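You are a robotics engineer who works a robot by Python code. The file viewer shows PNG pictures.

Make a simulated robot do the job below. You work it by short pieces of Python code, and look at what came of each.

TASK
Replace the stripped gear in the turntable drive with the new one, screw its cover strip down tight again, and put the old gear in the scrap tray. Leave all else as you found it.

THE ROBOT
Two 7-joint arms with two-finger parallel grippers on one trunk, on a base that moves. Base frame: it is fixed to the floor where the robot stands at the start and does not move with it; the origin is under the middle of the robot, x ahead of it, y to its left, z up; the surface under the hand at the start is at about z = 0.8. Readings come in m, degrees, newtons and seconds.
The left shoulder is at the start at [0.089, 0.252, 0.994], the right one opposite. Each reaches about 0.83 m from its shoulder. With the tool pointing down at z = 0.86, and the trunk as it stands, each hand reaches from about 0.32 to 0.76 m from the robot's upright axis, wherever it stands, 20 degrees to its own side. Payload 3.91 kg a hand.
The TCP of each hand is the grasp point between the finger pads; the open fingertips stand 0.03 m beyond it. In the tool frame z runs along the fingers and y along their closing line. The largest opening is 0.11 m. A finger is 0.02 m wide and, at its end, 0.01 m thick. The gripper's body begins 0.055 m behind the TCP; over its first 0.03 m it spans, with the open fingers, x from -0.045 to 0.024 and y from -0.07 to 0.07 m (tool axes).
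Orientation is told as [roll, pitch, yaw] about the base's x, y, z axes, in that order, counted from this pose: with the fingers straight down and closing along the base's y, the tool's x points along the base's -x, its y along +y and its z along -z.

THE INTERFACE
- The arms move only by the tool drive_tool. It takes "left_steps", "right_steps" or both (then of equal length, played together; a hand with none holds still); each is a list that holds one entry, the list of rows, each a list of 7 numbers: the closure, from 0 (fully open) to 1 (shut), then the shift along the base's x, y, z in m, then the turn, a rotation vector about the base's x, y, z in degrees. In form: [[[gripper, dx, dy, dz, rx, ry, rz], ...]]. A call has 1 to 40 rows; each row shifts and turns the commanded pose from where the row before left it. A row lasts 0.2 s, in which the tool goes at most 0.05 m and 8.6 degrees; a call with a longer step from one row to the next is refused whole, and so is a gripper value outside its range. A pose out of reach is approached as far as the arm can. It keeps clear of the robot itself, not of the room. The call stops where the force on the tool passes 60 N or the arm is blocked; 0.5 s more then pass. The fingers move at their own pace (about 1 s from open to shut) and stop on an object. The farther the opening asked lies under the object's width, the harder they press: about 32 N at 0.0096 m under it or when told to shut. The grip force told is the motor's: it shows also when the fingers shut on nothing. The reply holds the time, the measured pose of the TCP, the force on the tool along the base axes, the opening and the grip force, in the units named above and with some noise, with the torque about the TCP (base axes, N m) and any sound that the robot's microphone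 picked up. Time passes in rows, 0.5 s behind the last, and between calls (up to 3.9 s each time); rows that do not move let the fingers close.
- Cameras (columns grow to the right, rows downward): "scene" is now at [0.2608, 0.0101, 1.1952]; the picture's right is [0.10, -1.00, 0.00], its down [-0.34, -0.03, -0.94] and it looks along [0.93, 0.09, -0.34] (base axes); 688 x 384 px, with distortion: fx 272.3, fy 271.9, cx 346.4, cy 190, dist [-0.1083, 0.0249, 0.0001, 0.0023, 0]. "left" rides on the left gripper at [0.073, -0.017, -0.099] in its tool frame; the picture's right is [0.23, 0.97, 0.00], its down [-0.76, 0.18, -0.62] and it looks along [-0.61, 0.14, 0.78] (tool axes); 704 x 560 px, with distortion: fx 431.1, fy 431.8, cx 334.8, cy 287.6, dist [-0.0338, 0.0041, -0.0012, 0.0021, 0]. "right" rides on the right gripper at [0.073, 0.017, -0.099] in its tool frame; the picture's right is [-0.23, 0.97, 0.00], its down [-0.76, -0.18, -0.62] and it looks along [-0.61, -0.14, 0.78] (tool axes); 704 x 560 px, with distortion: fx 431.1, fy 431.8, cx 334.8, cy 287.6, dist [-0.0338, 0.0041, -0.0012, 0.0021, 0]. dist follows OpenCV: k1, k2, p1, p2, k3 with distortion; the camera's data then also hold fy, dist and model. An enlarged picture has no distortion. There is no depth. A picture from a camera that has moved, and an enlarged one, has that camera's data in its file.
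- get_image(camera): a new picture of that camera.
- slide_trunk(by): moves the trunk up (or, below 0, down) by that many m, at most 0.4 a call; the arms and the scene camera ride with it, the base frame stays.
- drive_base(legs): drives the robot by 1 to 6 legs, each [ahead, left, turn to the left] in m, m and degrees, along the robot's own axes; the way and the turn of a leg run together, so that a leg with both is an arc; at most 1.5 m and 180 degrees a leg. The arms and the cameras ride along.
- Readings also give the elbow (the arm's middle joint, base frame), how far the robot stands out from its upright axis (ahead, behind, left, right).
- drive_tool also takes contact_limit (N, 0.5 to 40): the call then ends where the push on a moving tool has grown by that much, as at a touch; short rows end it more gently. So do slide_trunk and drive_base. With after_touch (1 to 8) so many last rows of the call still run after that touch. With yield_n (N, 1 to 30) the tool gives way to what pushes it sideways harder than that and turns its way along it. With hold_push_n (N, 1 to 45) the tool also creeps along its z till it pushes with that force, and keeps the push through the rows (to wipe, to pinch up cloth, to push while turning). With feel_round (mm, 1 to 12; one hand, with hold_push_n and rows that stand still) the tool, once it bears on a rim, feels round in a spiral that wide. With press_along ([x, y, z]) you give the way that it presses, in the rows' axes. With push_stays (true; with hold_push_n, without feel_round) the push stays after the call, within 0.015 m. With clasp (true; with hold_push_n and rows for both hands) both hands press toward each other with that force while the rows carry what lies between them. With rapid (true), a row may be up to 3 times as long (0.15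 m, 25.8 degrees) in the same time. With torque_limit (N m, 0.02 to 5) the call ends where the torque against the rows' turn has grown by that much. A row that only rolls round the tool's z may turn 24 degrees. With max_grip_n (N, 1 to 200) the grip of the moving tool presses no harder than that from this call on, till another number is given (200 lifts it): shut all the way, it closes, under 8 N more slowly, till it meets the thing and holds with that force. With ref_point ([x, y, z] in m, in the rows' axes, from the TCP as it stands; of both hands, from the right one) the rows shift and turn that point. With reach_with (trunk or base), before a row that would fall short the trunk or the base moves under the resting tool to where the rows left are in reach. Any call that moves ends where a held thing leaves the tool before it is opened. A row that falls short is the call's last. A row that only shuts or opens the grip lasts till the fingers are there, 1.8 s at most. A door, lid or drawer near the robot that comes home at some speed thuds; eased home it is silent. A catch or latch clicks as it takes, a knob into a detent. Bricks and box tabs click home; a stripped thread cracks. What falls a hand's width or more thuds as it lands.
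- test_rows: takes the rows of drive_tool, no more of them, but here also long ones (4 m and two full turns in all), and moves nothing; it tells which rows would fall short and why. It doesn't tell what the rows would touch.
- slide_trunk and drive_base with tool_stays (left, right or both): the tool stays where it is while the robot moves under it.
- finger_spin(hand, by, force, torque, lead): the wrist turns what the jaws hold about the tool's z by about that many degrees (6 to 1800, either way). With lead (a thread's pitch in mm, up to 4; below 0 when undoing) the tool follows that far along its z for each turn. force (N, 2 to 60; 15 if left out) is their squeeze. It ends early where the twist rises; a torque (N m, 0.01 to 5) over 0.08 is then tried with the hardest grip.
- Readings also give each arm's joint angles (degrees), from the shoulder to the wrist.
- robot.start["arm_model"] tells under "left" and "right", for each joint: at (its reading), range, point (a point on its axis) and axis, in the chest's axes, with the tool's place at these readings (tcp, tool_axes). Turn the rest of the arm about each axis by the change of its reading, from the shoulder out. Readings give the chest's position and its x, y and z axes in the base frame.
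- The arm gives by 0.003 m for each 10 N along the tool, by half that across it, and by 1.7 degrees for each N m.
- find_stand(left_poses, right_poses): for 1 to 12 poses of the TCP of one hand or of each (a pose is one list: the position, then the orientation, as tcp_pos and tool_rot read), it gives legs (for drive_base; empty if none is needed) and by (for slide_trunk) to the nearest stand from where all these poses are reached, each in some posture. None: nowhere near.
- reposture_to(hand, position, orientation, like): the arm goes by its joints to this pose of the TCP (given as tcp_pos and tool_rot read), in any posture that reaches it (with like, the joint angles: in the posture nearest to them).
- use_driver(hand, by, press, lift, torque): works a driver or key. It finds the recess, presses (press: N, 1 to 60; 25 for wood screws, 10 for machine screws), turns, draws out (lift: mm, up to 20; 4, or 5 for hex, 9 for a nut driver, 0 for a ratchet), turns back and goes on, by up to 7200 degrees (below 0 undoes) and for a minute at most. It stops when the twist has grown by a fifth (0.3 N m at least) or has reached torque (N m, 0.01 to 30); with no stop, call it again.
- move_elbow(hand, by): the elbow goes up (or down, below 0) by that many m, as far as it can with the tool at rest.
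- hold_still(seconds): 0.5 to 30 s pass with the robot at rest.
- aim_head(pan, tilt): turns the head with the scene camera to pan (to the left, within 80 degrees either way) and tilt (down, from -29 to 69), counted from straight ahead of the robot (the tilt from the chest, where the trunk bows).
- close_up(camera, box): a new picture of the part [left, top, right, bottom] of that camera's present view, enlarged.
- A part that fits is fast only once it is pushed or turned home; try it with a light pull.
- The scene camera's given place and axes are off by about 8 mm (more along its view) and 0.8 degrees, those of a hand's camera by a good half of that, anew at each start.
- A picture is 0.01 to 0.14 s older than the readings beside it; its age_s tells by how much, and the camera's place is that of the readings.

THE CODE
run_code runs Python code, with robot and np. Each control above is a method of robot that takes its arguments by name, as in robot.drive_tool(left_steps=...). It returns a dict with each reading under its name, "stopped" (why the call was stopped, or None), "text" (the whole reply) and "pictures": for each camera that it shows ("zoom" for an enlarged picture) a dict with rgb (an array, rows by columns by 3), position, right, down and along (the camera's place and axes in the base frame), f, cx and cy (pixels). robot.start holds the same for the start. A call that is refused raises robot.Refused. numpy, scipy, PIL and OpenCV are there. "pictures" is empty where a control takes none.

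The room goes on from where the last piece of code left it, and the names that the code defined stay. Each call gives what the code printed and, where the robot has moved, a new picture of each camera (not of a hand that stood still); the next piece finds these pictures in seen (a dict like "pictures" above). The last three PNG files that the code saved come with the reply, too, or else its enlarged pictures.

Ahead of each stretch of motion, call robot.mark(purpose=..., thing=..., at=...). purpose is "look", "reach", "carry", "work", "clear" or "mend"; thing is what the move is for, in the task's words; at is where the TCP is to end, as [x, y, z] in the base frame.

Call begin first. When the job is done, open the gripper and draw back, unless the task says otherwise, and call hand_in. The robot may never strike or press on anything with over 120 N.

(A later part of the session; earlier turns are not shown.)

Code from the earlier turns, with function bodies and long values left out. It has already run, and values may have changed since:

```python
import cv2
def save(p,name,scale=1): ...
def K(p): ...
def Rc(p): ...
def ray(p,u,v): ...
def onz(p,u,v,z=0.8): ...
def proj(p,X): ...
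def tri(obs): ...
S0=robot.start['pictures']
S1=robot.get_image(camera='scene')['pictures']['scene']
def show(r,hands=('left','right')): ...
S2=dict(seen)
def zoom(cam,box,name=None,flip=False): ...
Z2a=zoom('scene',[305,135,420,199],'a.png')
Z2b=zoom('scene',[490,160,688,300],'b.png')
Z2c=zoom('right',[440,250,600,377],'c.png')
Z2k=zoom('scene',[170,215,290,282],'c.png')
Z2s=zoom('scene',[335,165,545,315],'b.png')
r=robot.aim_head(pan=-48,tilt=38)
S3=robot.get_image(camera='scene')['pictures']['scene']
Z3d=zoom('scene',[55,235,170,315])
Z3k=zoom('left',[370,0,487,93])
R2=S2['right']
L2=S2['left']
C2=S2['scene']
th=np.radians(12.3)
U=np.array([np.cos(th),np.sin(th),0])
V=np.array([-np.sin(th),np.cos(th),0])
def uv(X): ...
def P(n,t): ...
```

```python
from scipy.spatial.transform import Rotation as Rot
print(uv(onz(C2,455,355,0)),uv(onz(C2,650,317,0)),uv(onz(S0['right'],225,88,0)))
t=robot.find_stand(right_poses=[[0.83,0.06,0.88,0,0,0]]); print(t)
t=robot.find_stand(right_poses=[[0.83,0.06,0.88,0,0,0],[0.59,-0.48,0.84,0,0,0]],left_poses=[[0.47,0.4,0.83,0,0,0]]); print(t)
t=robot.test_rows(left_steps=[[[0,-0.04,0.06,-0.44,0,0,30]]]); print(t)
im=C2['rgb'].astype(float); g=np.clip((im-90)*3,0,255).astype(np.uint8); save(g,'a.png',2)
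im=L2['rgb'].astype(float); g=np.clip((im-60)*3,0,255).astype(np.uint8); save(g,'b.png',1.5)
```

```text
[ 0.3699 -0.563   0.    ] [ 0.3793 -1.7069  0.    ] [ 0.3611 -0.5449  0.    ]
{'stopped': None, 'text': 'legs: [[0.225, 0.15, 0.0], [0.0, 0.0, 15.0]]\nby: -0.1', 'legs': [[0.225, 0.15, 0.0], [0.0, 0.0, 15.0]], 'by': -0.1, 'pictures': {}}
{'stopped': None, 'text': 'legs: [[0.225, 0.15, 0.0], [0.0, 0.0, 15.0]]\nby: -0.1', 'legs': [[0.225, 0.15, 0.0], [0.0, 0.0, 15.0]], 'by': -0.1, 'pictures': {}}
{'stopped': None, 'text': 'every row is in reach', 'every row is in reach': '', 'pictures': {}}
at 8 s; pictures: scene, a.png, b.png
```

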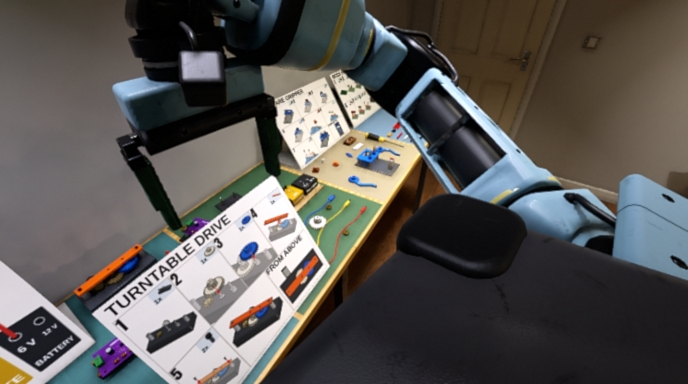

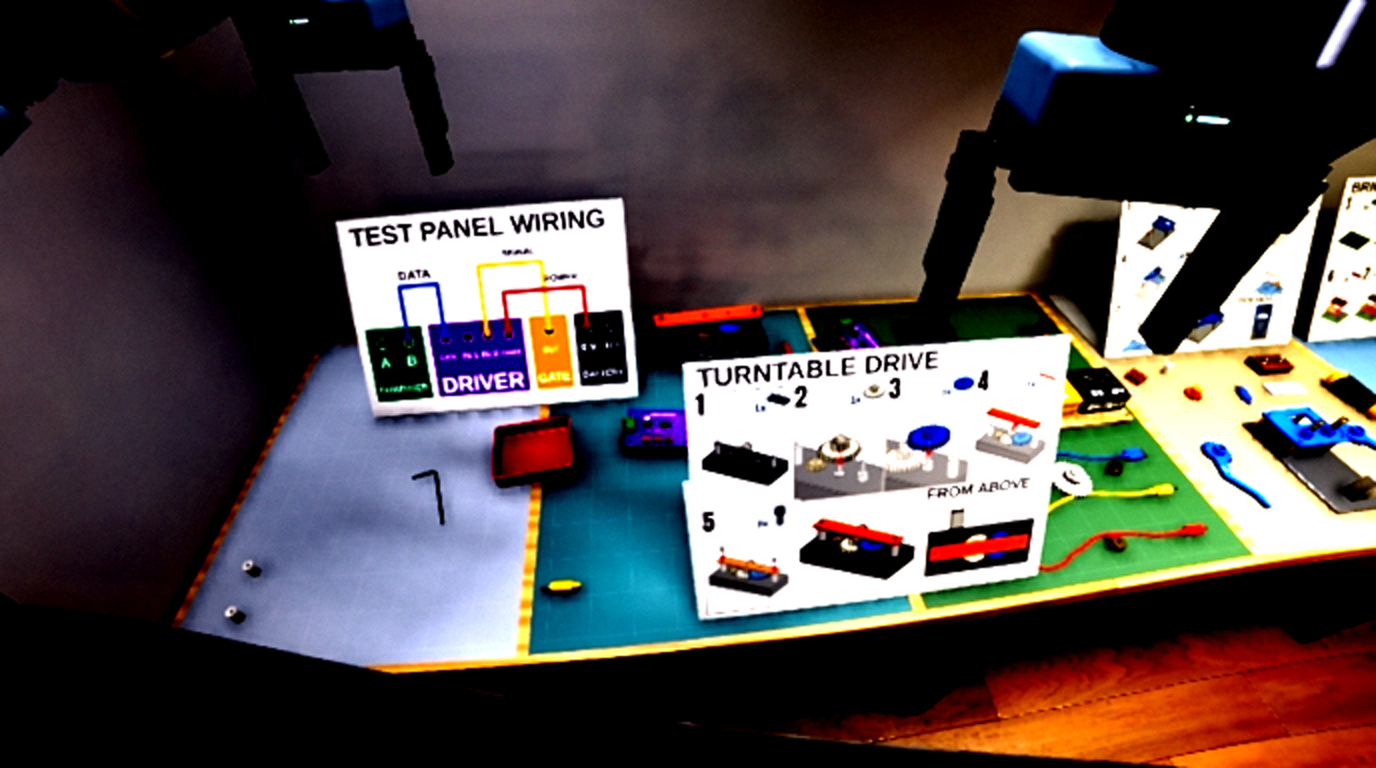

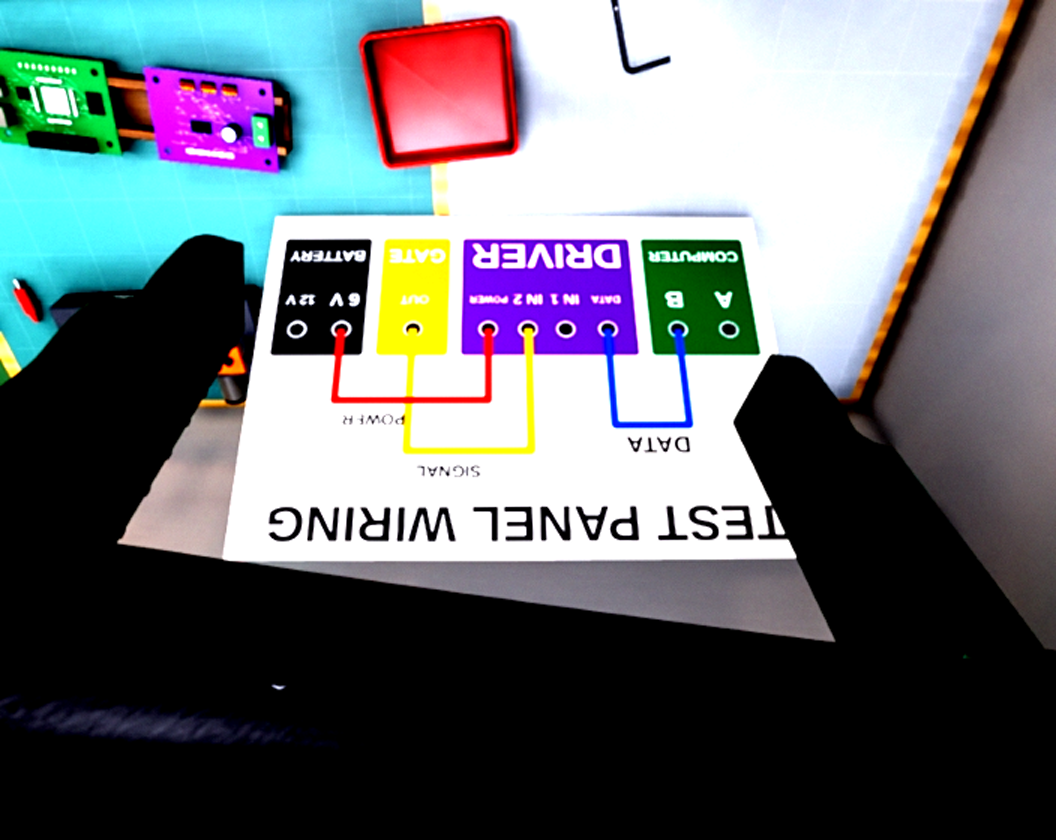

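```python
from scipy.optimize import least_squares
from scipy.spatial.transform import Slerp
AM=robot.start['arm_model']; R0=np.diag([-1.,1,-1])
def rpy2R(e): return Rot.from_euler('xyz',e,degrees=True).as_matrix()@R0
def R2rpy(R): return Rot.from_matrix(R@R0).as_euler('xyz',degrees=True)
def rv(v): return Rot.from_rotvec(v,degrees=True).as_matrix()
def fkc(h,q):
    m=AM[h]; R=np.eye(3); t=np.zeros(3); pts=[];axs=[]
    for i in range(7):
        p=np.array(m['point'][i]); a=np.array(m['axis'][i]); a=a/np.linalg.norm(a)
        pts.append(R@p+t); axs.append(R@a)
        Ri=cv2.Rodrigues(a*np.radians(q[i]-m['at'][i]))[0]
        t=t+R@(p-Ri@p); R=R@Ri
    return R@np.array(m['tcp'])+t, R@np.array(m['tool_axes']).T, np.array(pts), np.array(axs)
def chest(r): return np.array(r['chest position']),np.array(r['chest axes']).T
def fk(h,q,ch):
    p,R,pts,axs=fkc(h,q); c,C=ch
    return C@p+c,C@R,pts@C.T+c,axs@C.T
for h in('left','right'):
    p,R,pts,_=fk(h,r[h+'_joint angles'],chest(r)); print(p,r[h+'_tcp_pos'],R2rpy(R)); print(pts,r[h+'_elbow'])
def ik(h,p,R,ch,q0,elz=None,w=0.002):
    rg=np.array(AM[h]['range']); q0=np.clip(q0,rg[:,0]+.01,rg[:,1]-.01)
    def f(q):
        pp,RR,pts,_=fk(h,q,ch)
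        e=[(pp-p)*1000,Rot.from_matrix(RR@R.T).as_rotvec(degrees=True)*3,(q-q0)*w]
        if elz is not None: e.append([(pts[3,2]-elz)*30])
        return np.concatenate(e)
    s=least_squares(f,q0,bounds=(rg[:,0],rg[:,1]),max_nfev=100); return s.x,np.linalg.norm(s.fun[:6])
ST=dict(r)
def upd(r):
    ST.update({k:v for k,v in r.items() if k!='pictures'}); return r
def pose(h): return np.array(ST[h+'_tcp_pos']),rpy2R(ST[h+'_tool_rot'])
# commanded pose bookkeeping
CMD={h:pose(h) for h in('left','right')}; GR={'left':0.,'right':0.}
def g_of(w): return float(np.clip(1-w/0.11,0,1))
def path(h,wps,step=0.04,astep=8,n=None,ease=True):
    """wps: list of (pos,R,grip); returns list of (pos,R,grip) samples"""
    p,R=CMD[h]; g=GR[h]; K_=[(p,R,g)]; L=[0]
    for (p1,R1,g1) in wps:
        p1=p if p1 is None else np.array(p1,float); R1=R if R1 is None else R1; g1=g if g1 is None else g1
        L.append(L[-1]+max(np.linalg.norm(p1-p)/step,np.degrees(Rot.from_matrix(R1@R.T).magnitude())/astep,1e-3)); K_.append((p1,R1,g1)); p,R,g=p1,R1,g1
    N=n or int(np.ceil(L[-1]))
    out=[]
    for s in np.linspace(0,L[-1],N+1)[1:]:
        i=min(np.searchsorted(L,s-1e-9)-1,len(L)-2); i=max(i,0); f=(s-L[i])/(L[i+1]-L[i]); a,b=K_[i],K_[i+1]
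        out.append((a[0]+(b[0]-a[0])*f, rv(Rot.from_matrix(b[1]@a[1].T).as_rotvec(degrees=True)*f)@a[1], a[2]+(b[2]-a[2])*f))
    return out
def rows(h,S):
    p,R=CMD[h]; o=[]
    for p1,R1,g in S:
        o.append([float(np.clip(g,0,1))]+[float(x) for x in p1-p]+[float(x) for x in Rot.from_matrix(R1@R.T).as_rotvec(degrees=True)]); p,R=p1,R1
    return o
def run(left=None,right=None,test=False,quiet=False,**kw):
    a={}
    if left and right:
        n=max(len(left),len(right)); left=left+[left[-1]]*(n-len(left)); right=right+[right[-1]]*(n-len(right))
    if left: a['left_steps']=[rows('left',left)]
    if right: a['right_steps']=[rows('right',right)]
    if test: print(robot.test_rows(**a)['text']); return
    r=upd(robot.drive_tool(**a,**kw))
    for h,S in(('left',left),('right',right)):
        if S:
            GR[h]=S[-1][2]
            CMD[h]=pose(h) if r['stopped'] else (S[-1][0],S[-1][1])
            if not quiet: print(h,'err mm',(pose(h)[0]-S[-1][0])*1000,'deg',Rot.from_matrix(pose(h)[1]@S[-1][1].T).as_rotvec(degrees=True))
    if not quiet: show(r,[h for h,S in(('left',left),('right',right)) if S])
    return r
PICS={}
def snap(name,cam,box=None,file=None,scale=1):
    p=(robot.get_image(camera=cam)['pictures'][cam] if box is None else robot.close_up(camera=cam,box=[int(b) for b in box])['pictures']['zoom'])
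    p=dict(p); p['cam']=cam; p['st']=dict(ST); PICS[name]=p
    if file: save(p,file,scale)
    return p
for n,p,c in [('S0s',S0['scene'],'scene'),('S0l',S0['left'],'left'),('S0r',S0['right'],'right'),('S1',S1,'scene'),('C2',C2,'scene'),('L2',L2,'left'),('R2',R2,'right'),('S3',S3,'scene'),('Z2a',Z2a,'scene'),('Z2b',Z2b,'scene'),('Z2c',Z2c,'right'),('Z2k',Z2k,'scene'),('Z2s',Z2s,'scene'),('Z3d',Z3d,'scene'),('Z3k',Z3k,'left')]:
    PICS[n]=dict(p,cam=c)
save(Z3k,'a.png')
```

```text
[0.51   0.3319 1.2769] [0.5096, 0.3313, 1.2767] [-0.0458 -0.1067  0.0166]
[[0.0136 0.1831 1.2499]
 [0.0136 0.2531 1.2499]
 [0.083  0.3216 1.2715]
 [0.2624 0.4599 1.3333]
 [0.3519 0.4364 1.3783]
 [0.5097 0.332  1.4669]
 [0.5097 0.332  1.4119]] [0.2613, 0.4556, 1.3338]
[ 0.3379 -0.1404  1.2827] [0.3366, -0.1417, 1.2826] [-0.0224 -0.0402 -0.0683]
[[ 0.0136 -0.1809  1.2499]
 [ 0.0136 -0.2509  1.2499]
 [ 0.0948 -0.3057  1.2692]
 [ 0.2956 -0.411   1.3306]
 [ 0.3274 -0.329   1.3838]
 [ 0.3378 -0.1403  1.4727]
 [ 0.3378 -0.1403  1.4177]] [0.2937, -0.4128, 1.3315]
at 8 s; pictures: a.png
```

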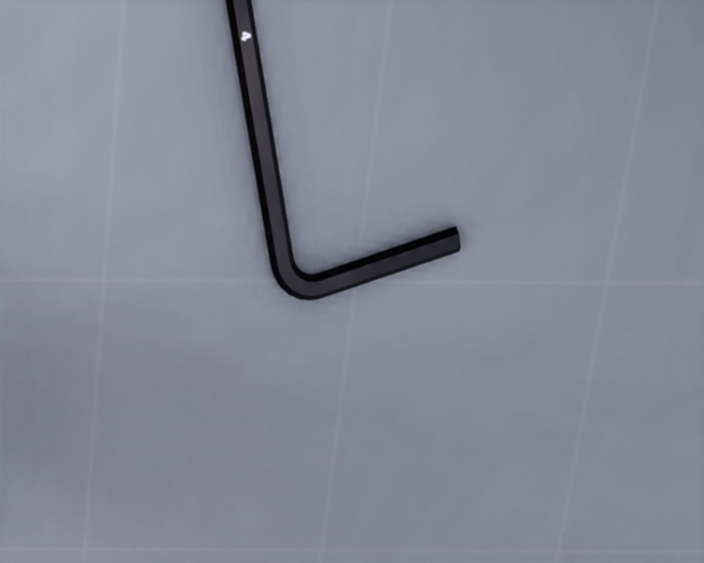

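```python
print(tri([(S0['left'],522.5,96.5),(Z3k,458,238)]))
for z in (0.802,):
    c=onz(Z3k,286,293,z); e=onz(Z3k,458,238,z); m=onz(Z3k,239,0,z); print(c,e,m,np.degrees(np.arctan2(*(c-m)[1::-1])),np.degrees(np.arctan2(*(e-c)[1::-1])),np.linalg.norm(e-c))
    print(np.linalg.norm(onz(Z2k,292,115,z)-onz(Z2k,307,259,z)))
a=(m-c)/np.linalg.norm(m-c); gp=c+a*0.068; yaw=np.degrees(np.arctan2(-a[1],-a[0])); print(gp,yaw)
robot.mark(purpose="reach",thing="hex key",at=[float(gp[0]),float(gp[1]),0.831])
upd(robot.aim_head(pan=25,tilt=48))
S=path('left',[([gp[0],gp[1],0.875],rpy2R([0,0,yaw]),g_of(0.035))])
r=run(left=S)
snap('k1','left'); snap('k1z','left',[250,100,450,330],'a.png'); snap('k1s','scene')
```

```text
(array([0.4843, 0.4546, 0.8197]), [0.0019, 0.0019])
[0.5047 0.4286 0.802 ] [0.4878 0.4585 0.802 ] [0.4604 0.4031 0.802 ] 29.953947513227664 119.50877674414565 0.034375335795770824
0.09214778452438876
[0.4458 0.3946 0.802 ] 29.953947513227664
left err mm [0.0222 2.5613 0.6   ] deg [ 0.074   0.273  -0.2543]
t 12.1 stopped None
left [0.4458, 0.3972, 0.8756] [0.2, 0.2, 29.7] F [-0.4, -0.1, 0.4] M [-0.02, 0.02, 0.03] w 0.035 0.1 q [83.2, 60.4, -98.6, 91.3, 80.5, -67.3, 63.2] el [0.1936, 0.5268, 1.1913]
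   left joints allow a turn about the tool's z of: [230.0, -110.0]
   trunk travel left (down, up): [-0.503, 0.012]
   robot x, y, heading: [0.0007, -0.0021, -0.1]
   stands out: [0.496, 0.28, 0.596, 0.485]
   chest position: [-0.006, -0.001, 1.253]
   chest axes: [[0.9845, 0.0, -0.1753], [0.0, 1.0, -0.0001], [0.1753, 0.0001, 0.9845]]
   head pan, tilt: [25.0, 48.0]
at 12 s; pictures: scene, left, a.png
```

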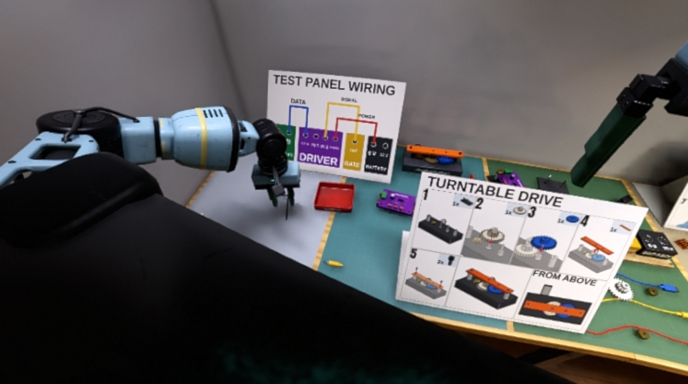

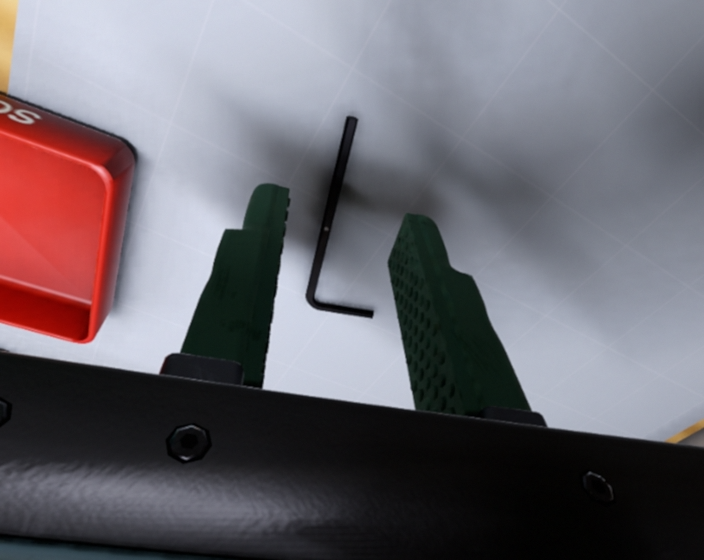

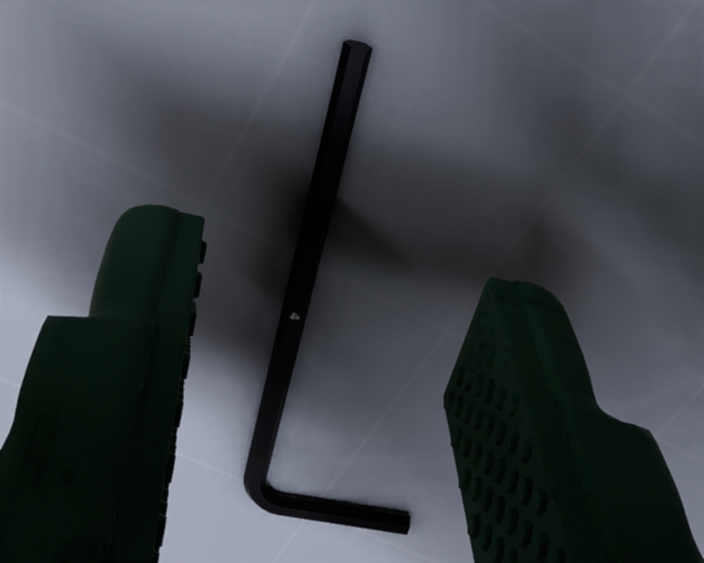

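```python
g=robot.get_image(camera='left'); print(g['text'], g.keys())
p=PICS['k1z']; print({k:v for k,v in p.items() if k not in('rgb','st')})
CAMT={'left':np.array([0.073,-0.017,-0.099]),'right':np.array([0.073,0.017,-0.099])}
for h in ('left','right'):
    for pic,st in((S0[h],robot.start),):
        R=rpy2R(st[h+'_tool_rot']); print(h,R.T@(pic['position']-np.array(st[h+'_tcp_pos'])),'\n',Rc(pic)@R)
tp,R=pose('left'); print(R.T@(p['position']-tp), Rc(p)@R)
def onplane(p,u,v,X0,n):
    o,w=ray(p,u,v); return o+w*((np.array(X0)-o)@n)/(w@n)
for u,v in[(204,217),(488,279),(444,398)]:
    print(R.T@(onplane(p,u,v,tp+R[:,2]*0.03,R[:,2])-tp))
for z in(0.802,0.81):
  for u,v in[(357,45),(251,497),(409,522)]:
    X=onz(p,u,v,z); print(z,X,R.T@(X-tp))
print(tri([(p,409,522),(Z3k,458,238),(S0['left'],522.5,96.5)]))
snap('k1sz','scene',[235,150,350,230],'a.png')
```

```text
taken dict_keys(['stopped', 'text', 'taken', 'pictures'])
{'position': array([0.3882, 0.3448, 0.9754]), 'right': array([-0.6805,  0.7328,  0.0033]), 'down': array([0.5752, 0.5313, 0.622 ]), 'along': array([ 0.4541,  0.4251, -0.783 ]), 'f': 1050.9, 'cx': 315.2, 'cy': 459.5, 'age_s': 0.024, 'cam': 'left'}
left [ 0.0741 -0.0171 -0.0991] 
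 [[ 0.2274  0.9738  0.0004]
 [-0.7624  0.1783 -0.622 ]
 [-0.6058  0.1411  0.783 ]]
right [ 0.0718  0.0158 -0.1007] 
 [[-0.2276  0.9738  0.0017]
 [-0.7615 -0.1769 -0.6237]
 [-0.607  -0.1433  0.7817]]
[ 0.0763 -0.0166 -0.0996] [[ 0.228   0.9737  0.0009]
 [-0.7607  0.1787 -0.624 ]
 [-0.6078  0.1415  0.7814]]
[ 0.0124 -0.017   0.03  ]
[0.0122 0.0229 0.03  ]
[-0.0085  0.023   0.03  ]
0.802 [0.422  0.3861 0.802 ] [0.026  0.0019 0.0737]
0.802 [0.5058 0.4358 0.802 ] [-0.0715  0.0035  0.0734]
0.802 [0.4876 0.4662 0.802 ] [-0.0708  0.039   0.0735]
0.81 [0.4204 0.3842 0.81  ] [0.0283 0.001  0.0657]
0.81 [0.5004 0.4316 0.81  ] [-0.0647  0.0026  0.0654]
0.81 [0.483  0.4606 0.81  ] [-0.064   0.0364  0.0655]
(array([0.4847, 0.4589, 0.81  ]), [0.0024, 0.0033, 0.0009])
at 12 s; pictures: a.png
```

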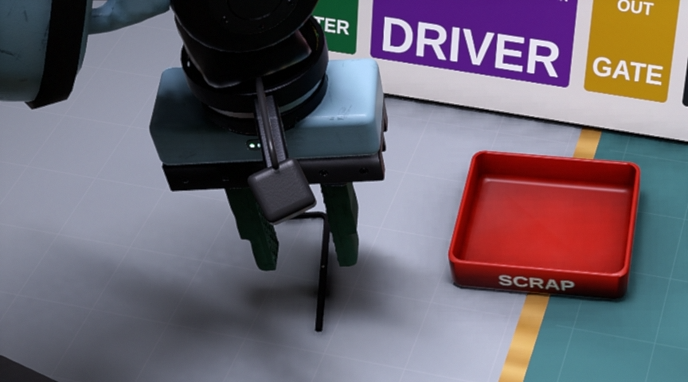

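```python
p0,R=CMD['left']
S=[(np.array([p0[0],p0[1],z]),R,g_of(w)) for z,w in zip(list(np.arange(0.870,0.8449,-0.005))+list(np.arange(0.843,0.8249,-0.0015)),[0.03,0.026,0.022]+[0.018]*40)]
r=run(left=S,contact_limit=3)
snap('k2z','left',[250,100,450,330],'a.png')
```

```text
left err mm [ 0.1222 -0.4387  5.9   ] deg [ 0.0736  0.2731 -0.0543]
t 16.3 stopped stopped in row 19 (left hand): the force on the tool changed by as much as was asked; the commanded pose now lies on the row's line, as far along as the tool got
left [0.4459, 0.3942, 0.8309] [0.2, 0.2, 29.9] F [0.4, 0.3, -0.1] M [-0.03, -0.02, 0.0] w 0.0182 0.0 q [79.4, 56.7, -100.7, 85.6, 79.7, -61.9, 62.4] el [0.2074, 0.5142, 1.1712]
   left joints allow a turn about the tool's z of: [230.0, -110.0]
   trunk travel left (down, up): [-0.502, 0.012]
   robot x, y, heading: [0.0007, -0.0021, -0.1]
   stands out: [0.5, 0.28, 0.583, 0.485]
   chest position: [-0.0063, -0.0011, 1.2532]
   chest axes: [[0.9846, 0.0, -0.1746], [0.0, 1.0, 0.0], [0.1746, 0.0, 0.9846]]
   head pan, tilt: [25.0, 48.0]
   stopped in row 19 (left hand): the force on the tool changed by as much as was asked; the commanded pose now lies on the row's line, as far along as the tool got
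at 16 s; pictures: scene, left, a.png
```

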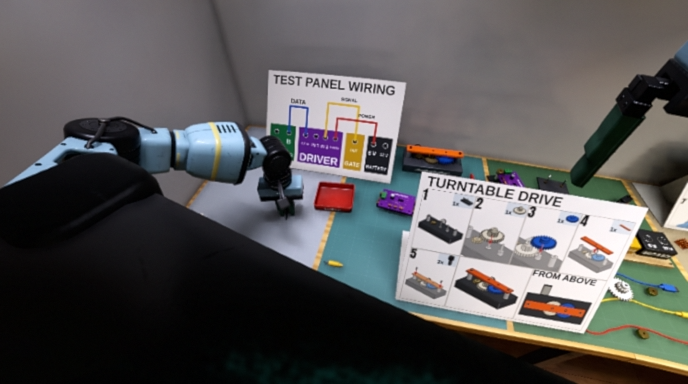

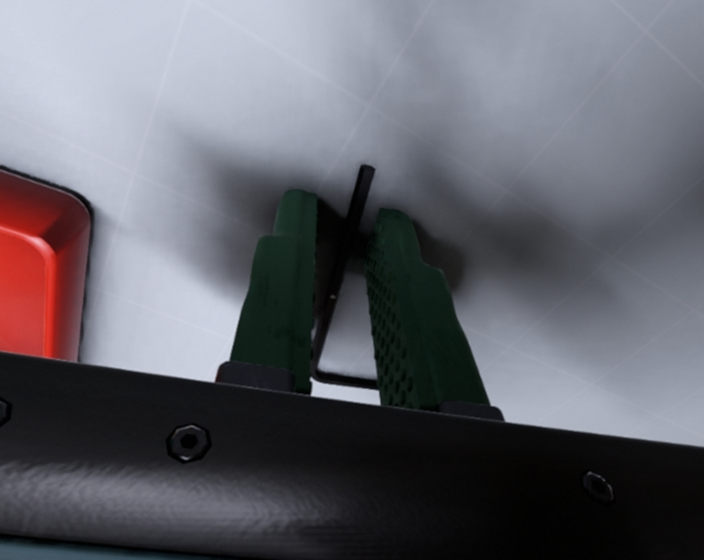

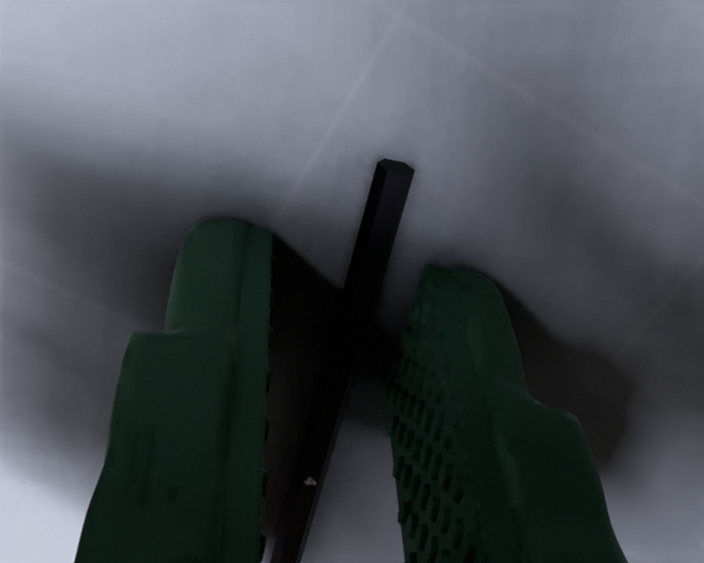

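```python
KEY_HOME=(CMD['left'][0].copy(),CMD['left'][1].copy())
robot.mark(purpose="carry",thing="hex key",at=[0.40,0.16,1.2])
p0,R=CMD['left']
S=[(p0,R,1.0),(p0,R,1.0),(p0+[0,0,0.005],R,1.0),(p0+[0,0,0.02],R,1.0),(p0+[0,0,0.05],R,1.0)]
r=run(left=S)
snap('k3z','left',[230,120,480,400],'a.png');snap('k3s','scene',[235,150,350,230],'b.png')
```

```text
left err mm [-0.3  0.2 -0.7] deg [0. 0. 0.]
t 18.0 stopped None
left [0.4456, 0.3944, 0.8802] [0.2, 0.2, 29.9] F [-0.3, -0.3, 0.3] M [-0.01, 0.0, -0.01] w 0.0033 31.8 q [83.5, 60.1, -98.4, 91.3, 80.7, -68.0, 63.4] el [0.1962, 0.5226, 1.1912]
   left joints allow a turn about the tool's z of: [230.0, -110.0]
   trunk travel left (down, up): [-0.502, 0.012]
   robot x, y, heading: [0.0007, -0.0021, -0.1]
   stands out: [0.499, 0.28, 0.595, 0.486]
   chest position: [-0.0063, -0.0012, 1.2532]
   chest axes: [[0.9847, 0.0, -0.1745], [0.0, 1.0, 0.0001], [0.1745, -0.0001, 0.9847]]
   head pan, tilt: [25.0, 48.0]
at 18 s; pictures: scene, left, a.png, b.png
```

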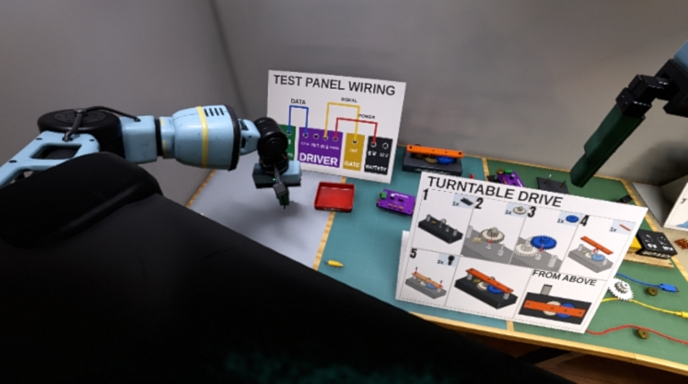

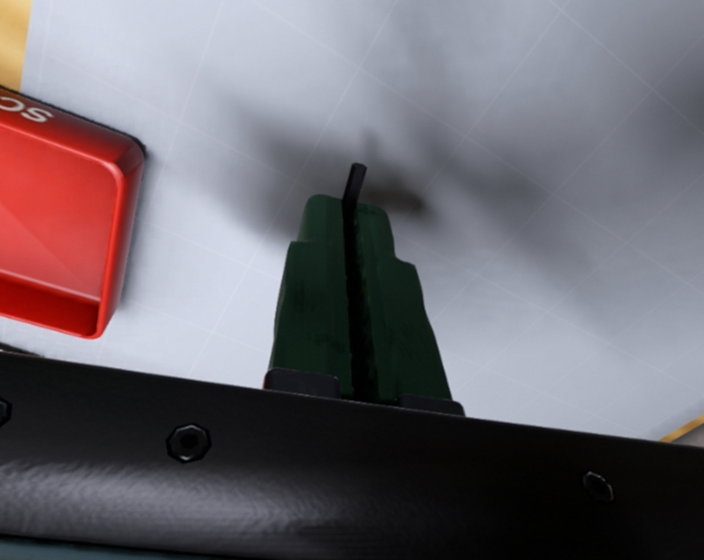

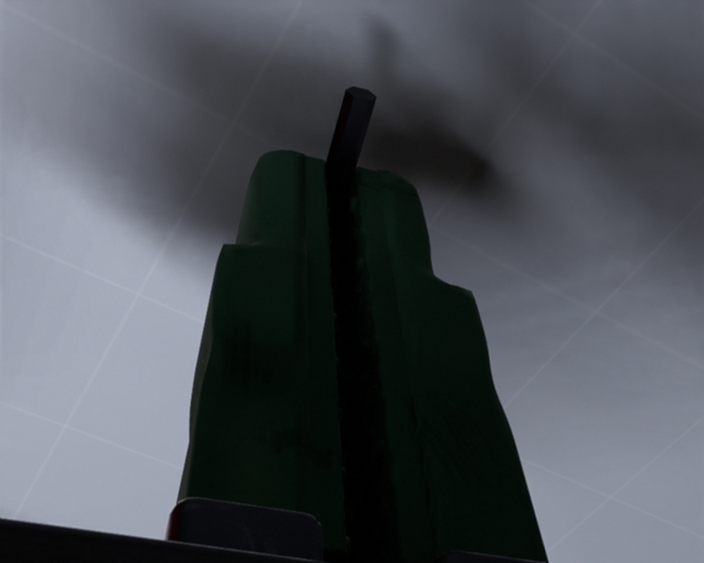

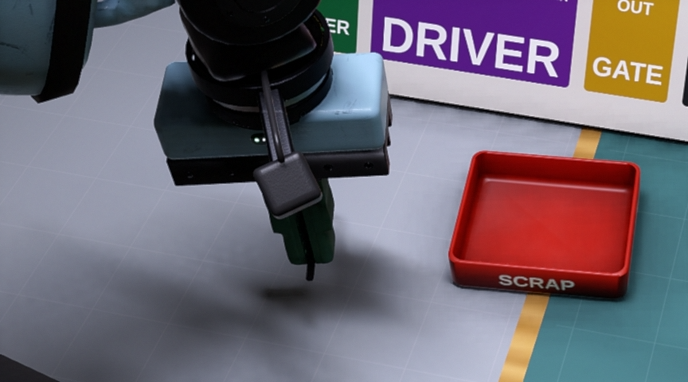

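```python
robot.mark(purpose="carry",thing="hex key",at=[0.42,0.20,1.18])
S=path('left',[([0.42,0.20,1.18],rpy2R([0,0,-112]),1.0)])
run(left=S,test=True)
r=run(left=S)
snap('k4','left',None,'a.png',1.5)
```

```text
every row is in reach
left err mm [-0.3  0.3 -0.3] deg [0.0749 0.1854 0.    ]
t 22.1 stopped None
left [0.4197, 0.2003, 1.1797] [-0.2, 0.0, -112.0] F [0.0, -0.4, -0.8] M [0.0, 0.02, -0.01] w 0.0033 32.2 q [112.1, 44.0, -84.8, 107.5, 102.8, -100.4, -47.0] el [0.2699, 0.4622, 1.3061]
   left joints allow a turn about the tool's z of: [120.0, -220.0]
   trunk travel left (down, up): [-0.502, 0.012]
   robot x, y, heading: [0.0007, -0.0021, -0.1]
   stands out: [0.481, 0.28, 0.529, 0.486]
   chest position: [-0.007, 0.0004, 1.253]
   chest axes: [[0.9852, 0.0, -0.1713], [0.0, 1.0, 0.0001], [0.1713, -0.0001, 0.9852]]
   head pan, tilt: [25.0, 48.0]
at 22 s; pictures: scene, left, a.png
```

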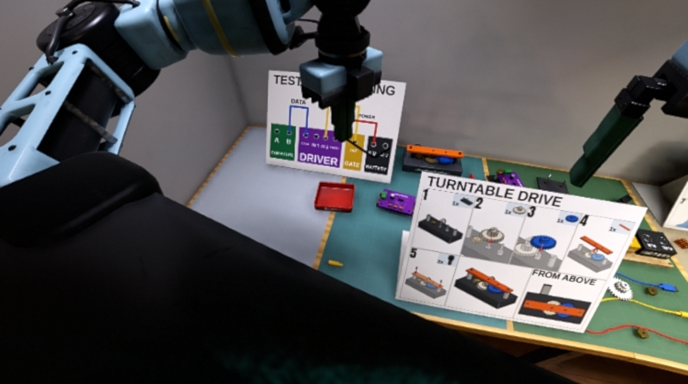

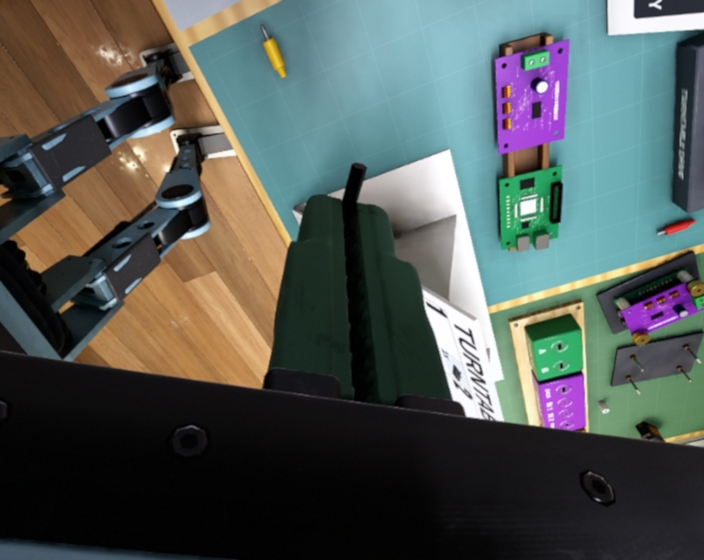

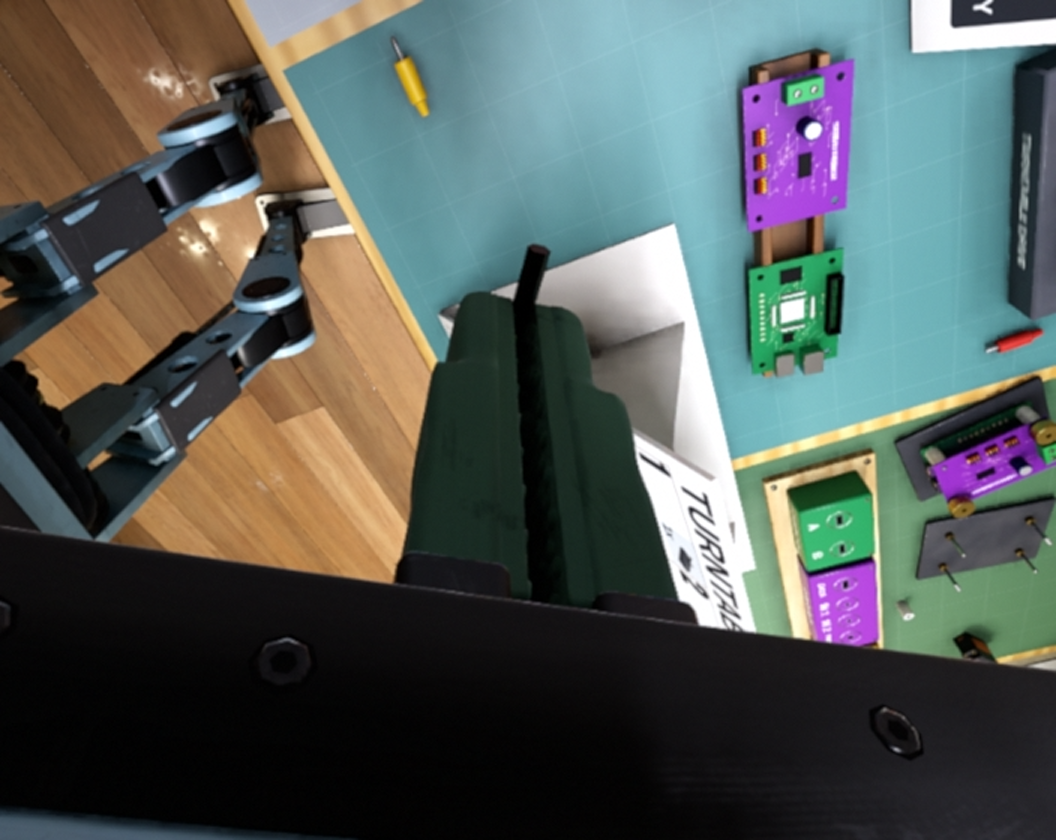

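```python
p=PICS['k4']
for n,u,v in[('Rfoot',172,133),('Rfoot',176,160),('Lfoot',142,52)]: print(n,onz(p,u,v,0.02))
for n,u,v,ys in[('R hip front outer',124,302,(-0.13,-0.16,-0.19)),('R hip front inner',105,258,(-0.04,-0.07,-0.1)),('R pelvis',70,360,(-0.13,-0.16,-0.19)),('R thigh',158,258,(-0.12,-0.15)),('R knee',208,220,(-0.12,-0.15)),('L knee',172,110,(0.12,0.09,0.06)),('L hip front inner',64,197,(0.04,0.07,0.1)),('L hip outer',28,137,(0.13,0.16,0.19))]:
    for y in ys: print(n,onplane(p,u,v,[0,y,0],np.array([0,1,0])))
print('edge',uv(onz(p,152,0)),uv(onz(p,288,245)))
snap('k4z','left',[0,40,260,370],'a.png')
snap('k4s','scene',[300,110,400,170],'b.png')
snap('k4r','right',None,'c.png')
```

```text
Rfoot [-0.1065 -0.0736  0.02  ]
Rfoot [-0.1255 -0.1537  0.02  ]
Lfoot [-0.105   0.1429  0.02  ]
R hip front outer [ 0.0104 -0.13    0.7349]
R hip front outer [-0.0207 -0.16    0.6948]
R hip front outer [-0.0519 -0.19    0.6546]
R hip front inner [ 0.0234 -0.04    0.7373]
R hip front inner [-0.0153 -0.07    0.6859]
R hip front inner [-0.0541 -0.1     0.6344]
R pelvis [-0.0248 -0.13    0.8594]
R pelvis [-0.0586 -0.16    0.8285]
R pelvis [-0.0923 -0.19    0.7975]
R thigh [ 0.0388 -0.12    0.6266]
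R thigh [ 0.009  -0.15    0.5772]
R knee [ 0.1066 -0.12    0.5055]
R knee [ 0.082  -0.15    0.4469]
L knee [0.1531 0.12   0.5962]
L knee [0.0995 0.09   0.4647]
L knee [0.0459 0.06   0.3332]
L hip front inner [-0.0358  0.04    0.6709]
L hip front inner [0.0237 0.07   0.7482]
L hip front inner [0.0831 0.1    0.8256]
L hip outer [-0.0586  0.13    0.6436]
L hip outer [0.0423 0.16   0.7744]
L hip outer [0.1432 0.19   0.9051]
edge [0.3057 0.2049 0.8   ] [ 0.3106 -0.0898  0.8   ]
at 22 s; pictures: a.png, b.png, c.png
```

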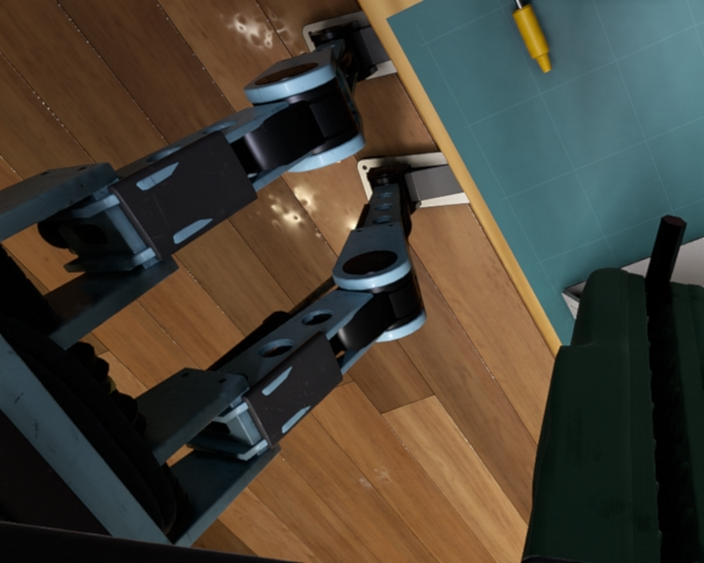

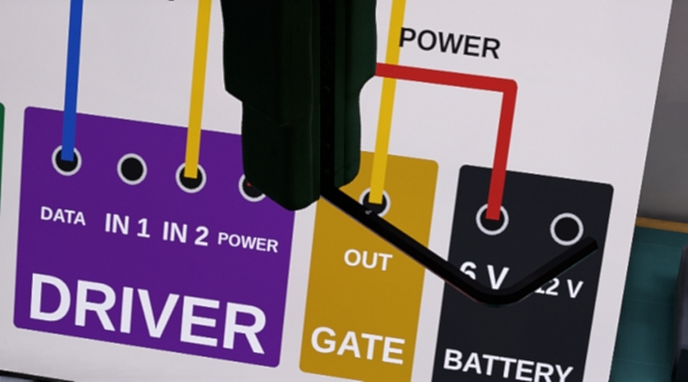

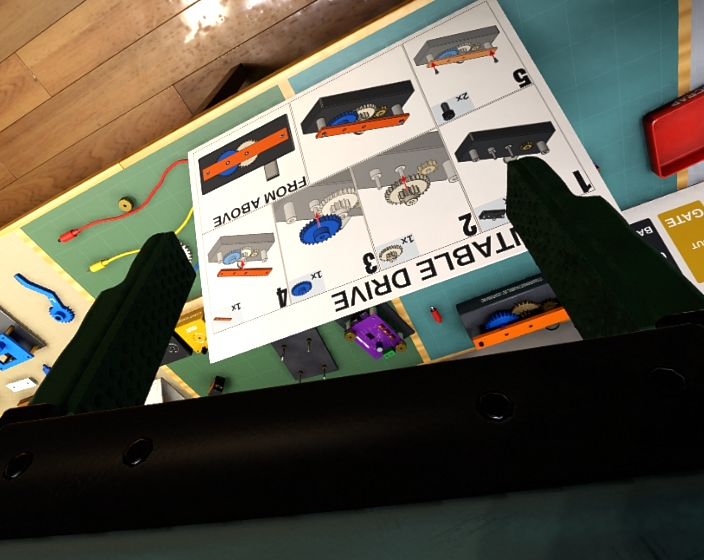

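```python
p=PICS['k4s']; tp,R=pose('left')
for ph in(-30,-15,0,15,30):
    pts=np.array([[-0.0105,0,0.028],[-0.069,0,0.028],[-0.069,0.032*np.cos(np.radians(ph)),0.028+0.032*np.sin(np.radians(ph))]])
    q=proj(p,pts@R.T+tp); print(ph,q.round(0).tolist(),(q[1]-q[0]).round(),(q[2]-q[1]).round())
print('obs',np.array([500,303])-[325,190],np.array([596,244])-[500,303])
# wall corner
def az(p,u,v):
    o,w=ray(p,u,v); return o[:2],w[:2]/np.linalg.norm(w[:2])
for a,b in[((PICS['k4'],0,0),None)]: pass
k=PICS['k1s']
for (p1,u1,v1),(p2,u2,v2) in[((k,212,5),(L2,600,300)),((k,240,108),(L2,583,277)),((C2,75,25),(L2,600,300))]:
    o1,d1=az(p1,u1,v1);o2,d2=az(p2,u2,v2); s=np.linalg.solve(np.c_[d1,-d2],o2-o1); print(uv(np.r_[o1+s[0]*d1,0]),np.degrees(np.arctan2(d1[1],d1[0])),np.degrees(np.arctan2(d2[1],d2[0])))
def xy(u,v,z): return U*u+V*v+np.array([0,0,z])
def chest_at(u0,v0,hd,ch):
    Rz=rv([0,0,hd]); return xy(u0,v0,0)+Rz@ch[0],Rz@ch[1]
ch0=chest(ST)
ch=chest_at(0.24,0.06,14,ch0)
for nm,X in[('Lscrew',xy(.82,-.04,.90)),('Rscrew',xy(.82,-.19,.90)),('Lkey',xy(.82,-.04,.97)),('gear',xy(.82,-.11,.87)),('tray',xy(.62,.16,.86)),('new',xy(.47,-.6,.84))]:
    for elz in(1.15,1.22,1.3):
        q,e=ik('right',X,rpy2R([0,0,60]),ch,np.array([95,0,-80,50,100,-80,-20.]),elz); print(nm,elz,q.round(),round(e,1),uv(fk('right',q,ch)[2][3]))
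```

```text
-30 [[291.0, 205.0], [456.0, 317.0], [540.0, 214.0]] [165. 112.] [  84. -103.]
-15 [[291.0, 205.0], [456.0, 317.0], [546.0, 234.0]] [165. 112.] [ 90. -83.]
0 [[291.0, 205.0], [456.0, 317.0], [545.0, 259.0]] [165. 112.] [ 90. -59.]
15 [[291.0, 205.0], [456.0, 317.0], [539.0, 286.0]] [165. 112.] [ 84. -31.]
30 [[291.0, 205.0], [456.0, 317.0], [528.0, 315.0]] [165. 112.] [72. -2.]
obs [175 113] [ 96 -59]
[0.8245 0.5419 0.    ] 48.79134979989977 56.85225108063608
[0.8536 0.5702 0.    ] 49.12867282943374 56.827387336148234
[0.7594 0.4778 0.    ] 49.62997919035204 56.85225108063608
Lscrew 1.15 [ 82.  12. -85.  52.  75. -80.  -5.] 0.0 [ 0.5777 -0.2215  1.15  ]
Lscrew 1.22 [  98.    8. -122.   52.  110.  -63.   -6.] 0.0 [ 0.5928 -0.2036  1.2199]
Lscrew 1.3 [ 105.    0. -147.   52.  137.  -53.  -14.] 0.1 [ 0.5934 -0.1673  1.2566]
Rscrew 1.15 [ 80.  30. -81.  61.  76. -80. -16.] 0.0 [ 0.5494 -0.3257  1.15  ]
Rscrew 1.22 [  97.   28. -117.   61.  102.  -64.  -15.] 0.0 [ 0.5693 -0.3145  1.2199]
Rscrew 1.3 [ 108.   19. -147.   61.  131.  -50.  -23.] 0.0 [ 0.5837 -0.2722  1.2707]
Lkey 1.15 [ 80.  13. -68.  59.  65. -94.  -5.] 0.0 [ 0.5768 -0.2298  1.1501]
Lkey 1.22 [  96.   15. -100.   59.   92.  -79.   -1.] 0.0 [ 0.5899 -0.2367  1.22  ]
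Lkey 1.3 [ 112.    5. -139.   59.  130.  -59.   -9.] 0.0 [ 0.5905 -0.1919  1.2997]
gear 1.15 [ 82.  20. -92.  54.  81. -74. -10.] 0.0 [ 0.57  -0.267  1.15 ]
gear 1.22 [  98.   14. -131.   54.  116.  -56.  -13.] 0.0 [ 0.5896 -0.2389  1.2198]
gear 1.3 [ 103.    8. -147.   55.  134.  -50.  -18.] 0.1 [ 0.5936 -0.213   1.2428]
tray 1.15 [  84.   -4. -106.   76.   77.  -72.   39.] 0.0 [ 0.5729 -0.1281  1.15  ]
tray 1.22 [  98.  -11. -125.   76.   97.  -56.   40.] 0.0 [ 0.5786 -0.0943  1.2199]
tray 1.3 [ 110.  -23. -145.   76.  125.  -39.   31.] 0.0 [ 0.5548 -0.0363  1.2791]
new 1.15 [ 124.  103. -147.   86.   86.  -56.  -59.] 0.1 [ 0.2268 -0.5203  1.2028]
new 1.22 [ 111.  100. -139.   86.   91.  -52.  -59.] 0.0 [ 0.2394 -0.5234  1.2203]
new 1.3 [-31. 108. -29.  86. 133. -25. -76.] 0.0 [ 0.3473 -0.51    1.2985]
at 22 s; pictures: none, as the robot has not moved
```

```python
def handR(RL): return np.c_[-RL[:,1],-RL[:,2],RL[:,0]]
RL0=rpy2R([0,0,-112])
qL=np.array(ST['left_joint angles']); qR=np.array(ST['right_joint angles'])
for tilt in (35,50):
    RL=rv(RL0[:,1]*-tilt)@RL0
    if RL[2,0]>0: RL=rv(RL0[:,1]*tilt)@RL0
    RR=handR(RL); pL=np.array([0.43,0.08,1.2])
    corner=pL+RL@np.array([-0.069,0,0.028]); pR=corner-RR@np.array([0.006,0,0.012]); pre=pR-RR[:,2]*0.05
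    print(tilt,R2rpy(RL),R2rpy(RR),corner,pre,RL[:,2],RR[:,2])
    q,e=ik('left',pL,RL,ch0,qL); print('L',q.round(),e,fk('left',q,ch0)[2][[3,5]])
    for elz in (1.2,1.28,1.35):
        q,e=ik('right',pre,RR,ch0,np.array([100,30,-70,100,110,-60,60.]),elz); print('R',q.round(),round(e,1),fk('right',q,ch0)[2][[3,5]].round(3).tolist())
    q,e=ik('right',pre,RR,ch0,np.array([100,30,-70,100,110,-60,60.]),1.3)
    for f in np.linspace(0,1,7):
        pp,Rr,pts,_=fk('right',qR+(q-qR)*f,ch0); print('   ',pp,Rr[:,2])
```

```text
35 [   0.  -35. -112.] [ 55.   0. -22.] [0.4028 0.0127 1.2166] [ 0.3893 -0.0366  1.2522] [-0.2149 -0.5318 -0.8192] [ 0.3069  0.7595 -0.5736]
L [101.  35. -74.  95. 120. -84. -49.] 3.482167116153518e-05 [[0.3001 0.4221 1.2659]
 [0.4709 0.1811 1.3556]]
R [ 86.  38. -51. 126.  83. -68. 107.] 0.0 [[0.284, -0.44, 1.2], [0.331, -0.181, 1.361]]
R [105.  46. -74. 126.  90. -51. 108.] 0.0 [[0.263, -0.471, 1.28], [0.331, -0.181, 1.361]]
R [124.  47. -96. 126.  97. -36. 107.] 0.0 [[0.24, -0.475, 1.35], [0.331, -0.181, 1.361]]
    [ 0.337  -0.1411  1.2818] [-0.0009 -0.0003 -1.    ]
    [ 0.2569 -0.07    1.2999] [-0.4281  0.4026 -0.8091]
    [ 0.2147 -0.0213  1.3754] [-0.6518  0.6899 -0.3147]
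    [0.2501 0.0063 1.449 ] [-0.4637  0.8694  0.1706]
    [0.3371 0.0158 1.4539] [0.0014 0.9557 0.2941]
    [0.4034 0.0037 1.3718] [ 0.3629  0.9309 -0.0405]
    [ 0.3893 -0.0366  1.2522] [ 0.3068  0.7595 -0.5736]
50 [   0.  -50. -112.] [ 40.   0. -22.] [0.4054 0.019  1.2349] [ 0.396  -0.0202  1.2824] [-0.287  -0.7103 -0.6428] [ 0.2408  0.596  -0.766 ]
L [ 94.  38. -69.  94. 127. -79. -55.] 0.0005183976933251344 [[0.2906 0.4369 1.2303]
 [0.4846 0.215  1.3221]]
R [ 87.  19. -39. 114.  82. -99. 107.] 0.0 [[0.331, -0.341, 1.2], [0.35, -0.133, 1.428]]
R [103.  31. -60. 114.  94. -79. 108.] 0.0 [[0.31, -0.401, 1.28], [0.35, -0.133, 1.428]]
R [119.  36. -80. 114. 104. -64. 105.] 0.0 [[0.281, -0.424, 1.35], [0.35, -0.133, 1.428]]
    [ 0.337  -0.1411  1.2818] [-0.0009 -0.0003 -1.    ]
    [ 0.2563 -0.0455  1.3223] [-0.4393  0.4958 -0.7491]
    [0.2269 0.0101 1.4297] [-0.6066  0.7815 -0.1456]
    [0.2896 0.0322 1.5163] [-0.2891  0.8915  0.3487]
    [0.3927 0.0378 1.5044] [0.2425 0.914  0.325 ]
    [0.4427 0.0263 1.3989] [ 0.4955  0.8471 -0.1917]
    [ 0.396  -0.0202  1.2824] [ 0.2408  0.596  -0.766 ]
at 22 s; pictures: none, as the robot has not moved
```

```python
RLh=rpy2R([0,-50,-112]); RRh=handR(RLh); pLh=np.array([0.46,0.04,1.2])
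corner=pLh+RLh@np.array([-0.069,0,0.028]); pRh=corner-RRh@np.array([0.006,0,0.012]); pre=pRh-RRh[:,2]*0.09+np.array([0.04,-0.04,-0.03])
q,e=ik('right',pre,RRh,ch0,np.array([100,30,-70,100,110,-60,60.]),1.3); print(pre,q.round(),e)
for f in np.linspace(0,1,9):
    pp,Rr,pts,_=fk('right',qR+(q-qR)*f,ch0); print('   ',pp,Rr[:,2])
robot.mark(purpose="reach",thing="hex key",at=[float(x) for x in pRh])
try:
    r=upd(robot.reposture_to(hand='right',position=pre.tolist(),orientation=R2rpy(RRh).tolist(),like=q.tolist())); show(r); CMD['right']=pose('right')
except robot.Refused as e: print('refused',e)
```

```text
[ 0.4564 -0.124   1.283 ] [109.  46. -70. 105. 107. -74.  85.] 5.9717208938470066e-05
    [ 0.337  -0.1411  1.2818] [-0.0009 -0.0003 -1.    ]
    [ 0.2816 -0.0743  1.307 ] [-0.3488  0.4063 -0.8445]
    [ 0.2518 -0.0273  1.3822] [-0.5601  0.7113 -0.4246]
    [ 0.2771 -0.0078  1.4719] [-0.4794  0.8745  0.0736]
    [ 0.3544 -0.0134  1.5292] [-0.1227  0.907   0.4028]
    [ 0.4488 -0.0351  1.5225] [0.3267 0.8575 0.3972]
    [ 0.5133 -0.0625  1.4543] [0.6216 0.7802 0.0692]
    [ 0.5157 -0.0909  1.3591] [ 0.5921  0.6998 -0.3994]
    [ 0.4564 -0.124   1.283 ] [ 0.2408  0.596  -0.766 ]
t 27.7 stopped None
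left [0.4194, 0.2016, 1.1784] [-0.1, 0.0, -111.8] F [-0.3, 0.5, -0.3] M [0.03, -0.02, -0.01] w 0.0033 32.8 q [112.3, 44.1, -84.6, 107.6, 102.9, -100.5, -46.7] el [0.2699, 0.4622, 1.3061]
right [0.456, -0.1235, 1.2835] [40.0, -0.1, -21.9] F [0.0, 0.2, -0.1] M [0.0, 0.0, 0.01] w 0.1101 0.1 q [108.1, 46.0, -68.5, 105.5, 106.6, -74.6, 85.7] el [0.258, -0.4742, 1.2943]
   trunk travel left (down, up): [-0.502, 0.012]
   robot x, y, heading: [0.0007, -0.0021, -0.1]
   stands out: [0.49, 0.28, 0.529, 0.547]
   chest position: [-0.0067, -0.0, 1.2542]
   chest axes: [[0.9845, 0.0, -0.1751], [0.0, 1.0, 0.0], [0.1751, 0.0, 0.9845]]
   head pan, tilt: [25.0, 48.0]
at 28 s; pictures: scene, right
```

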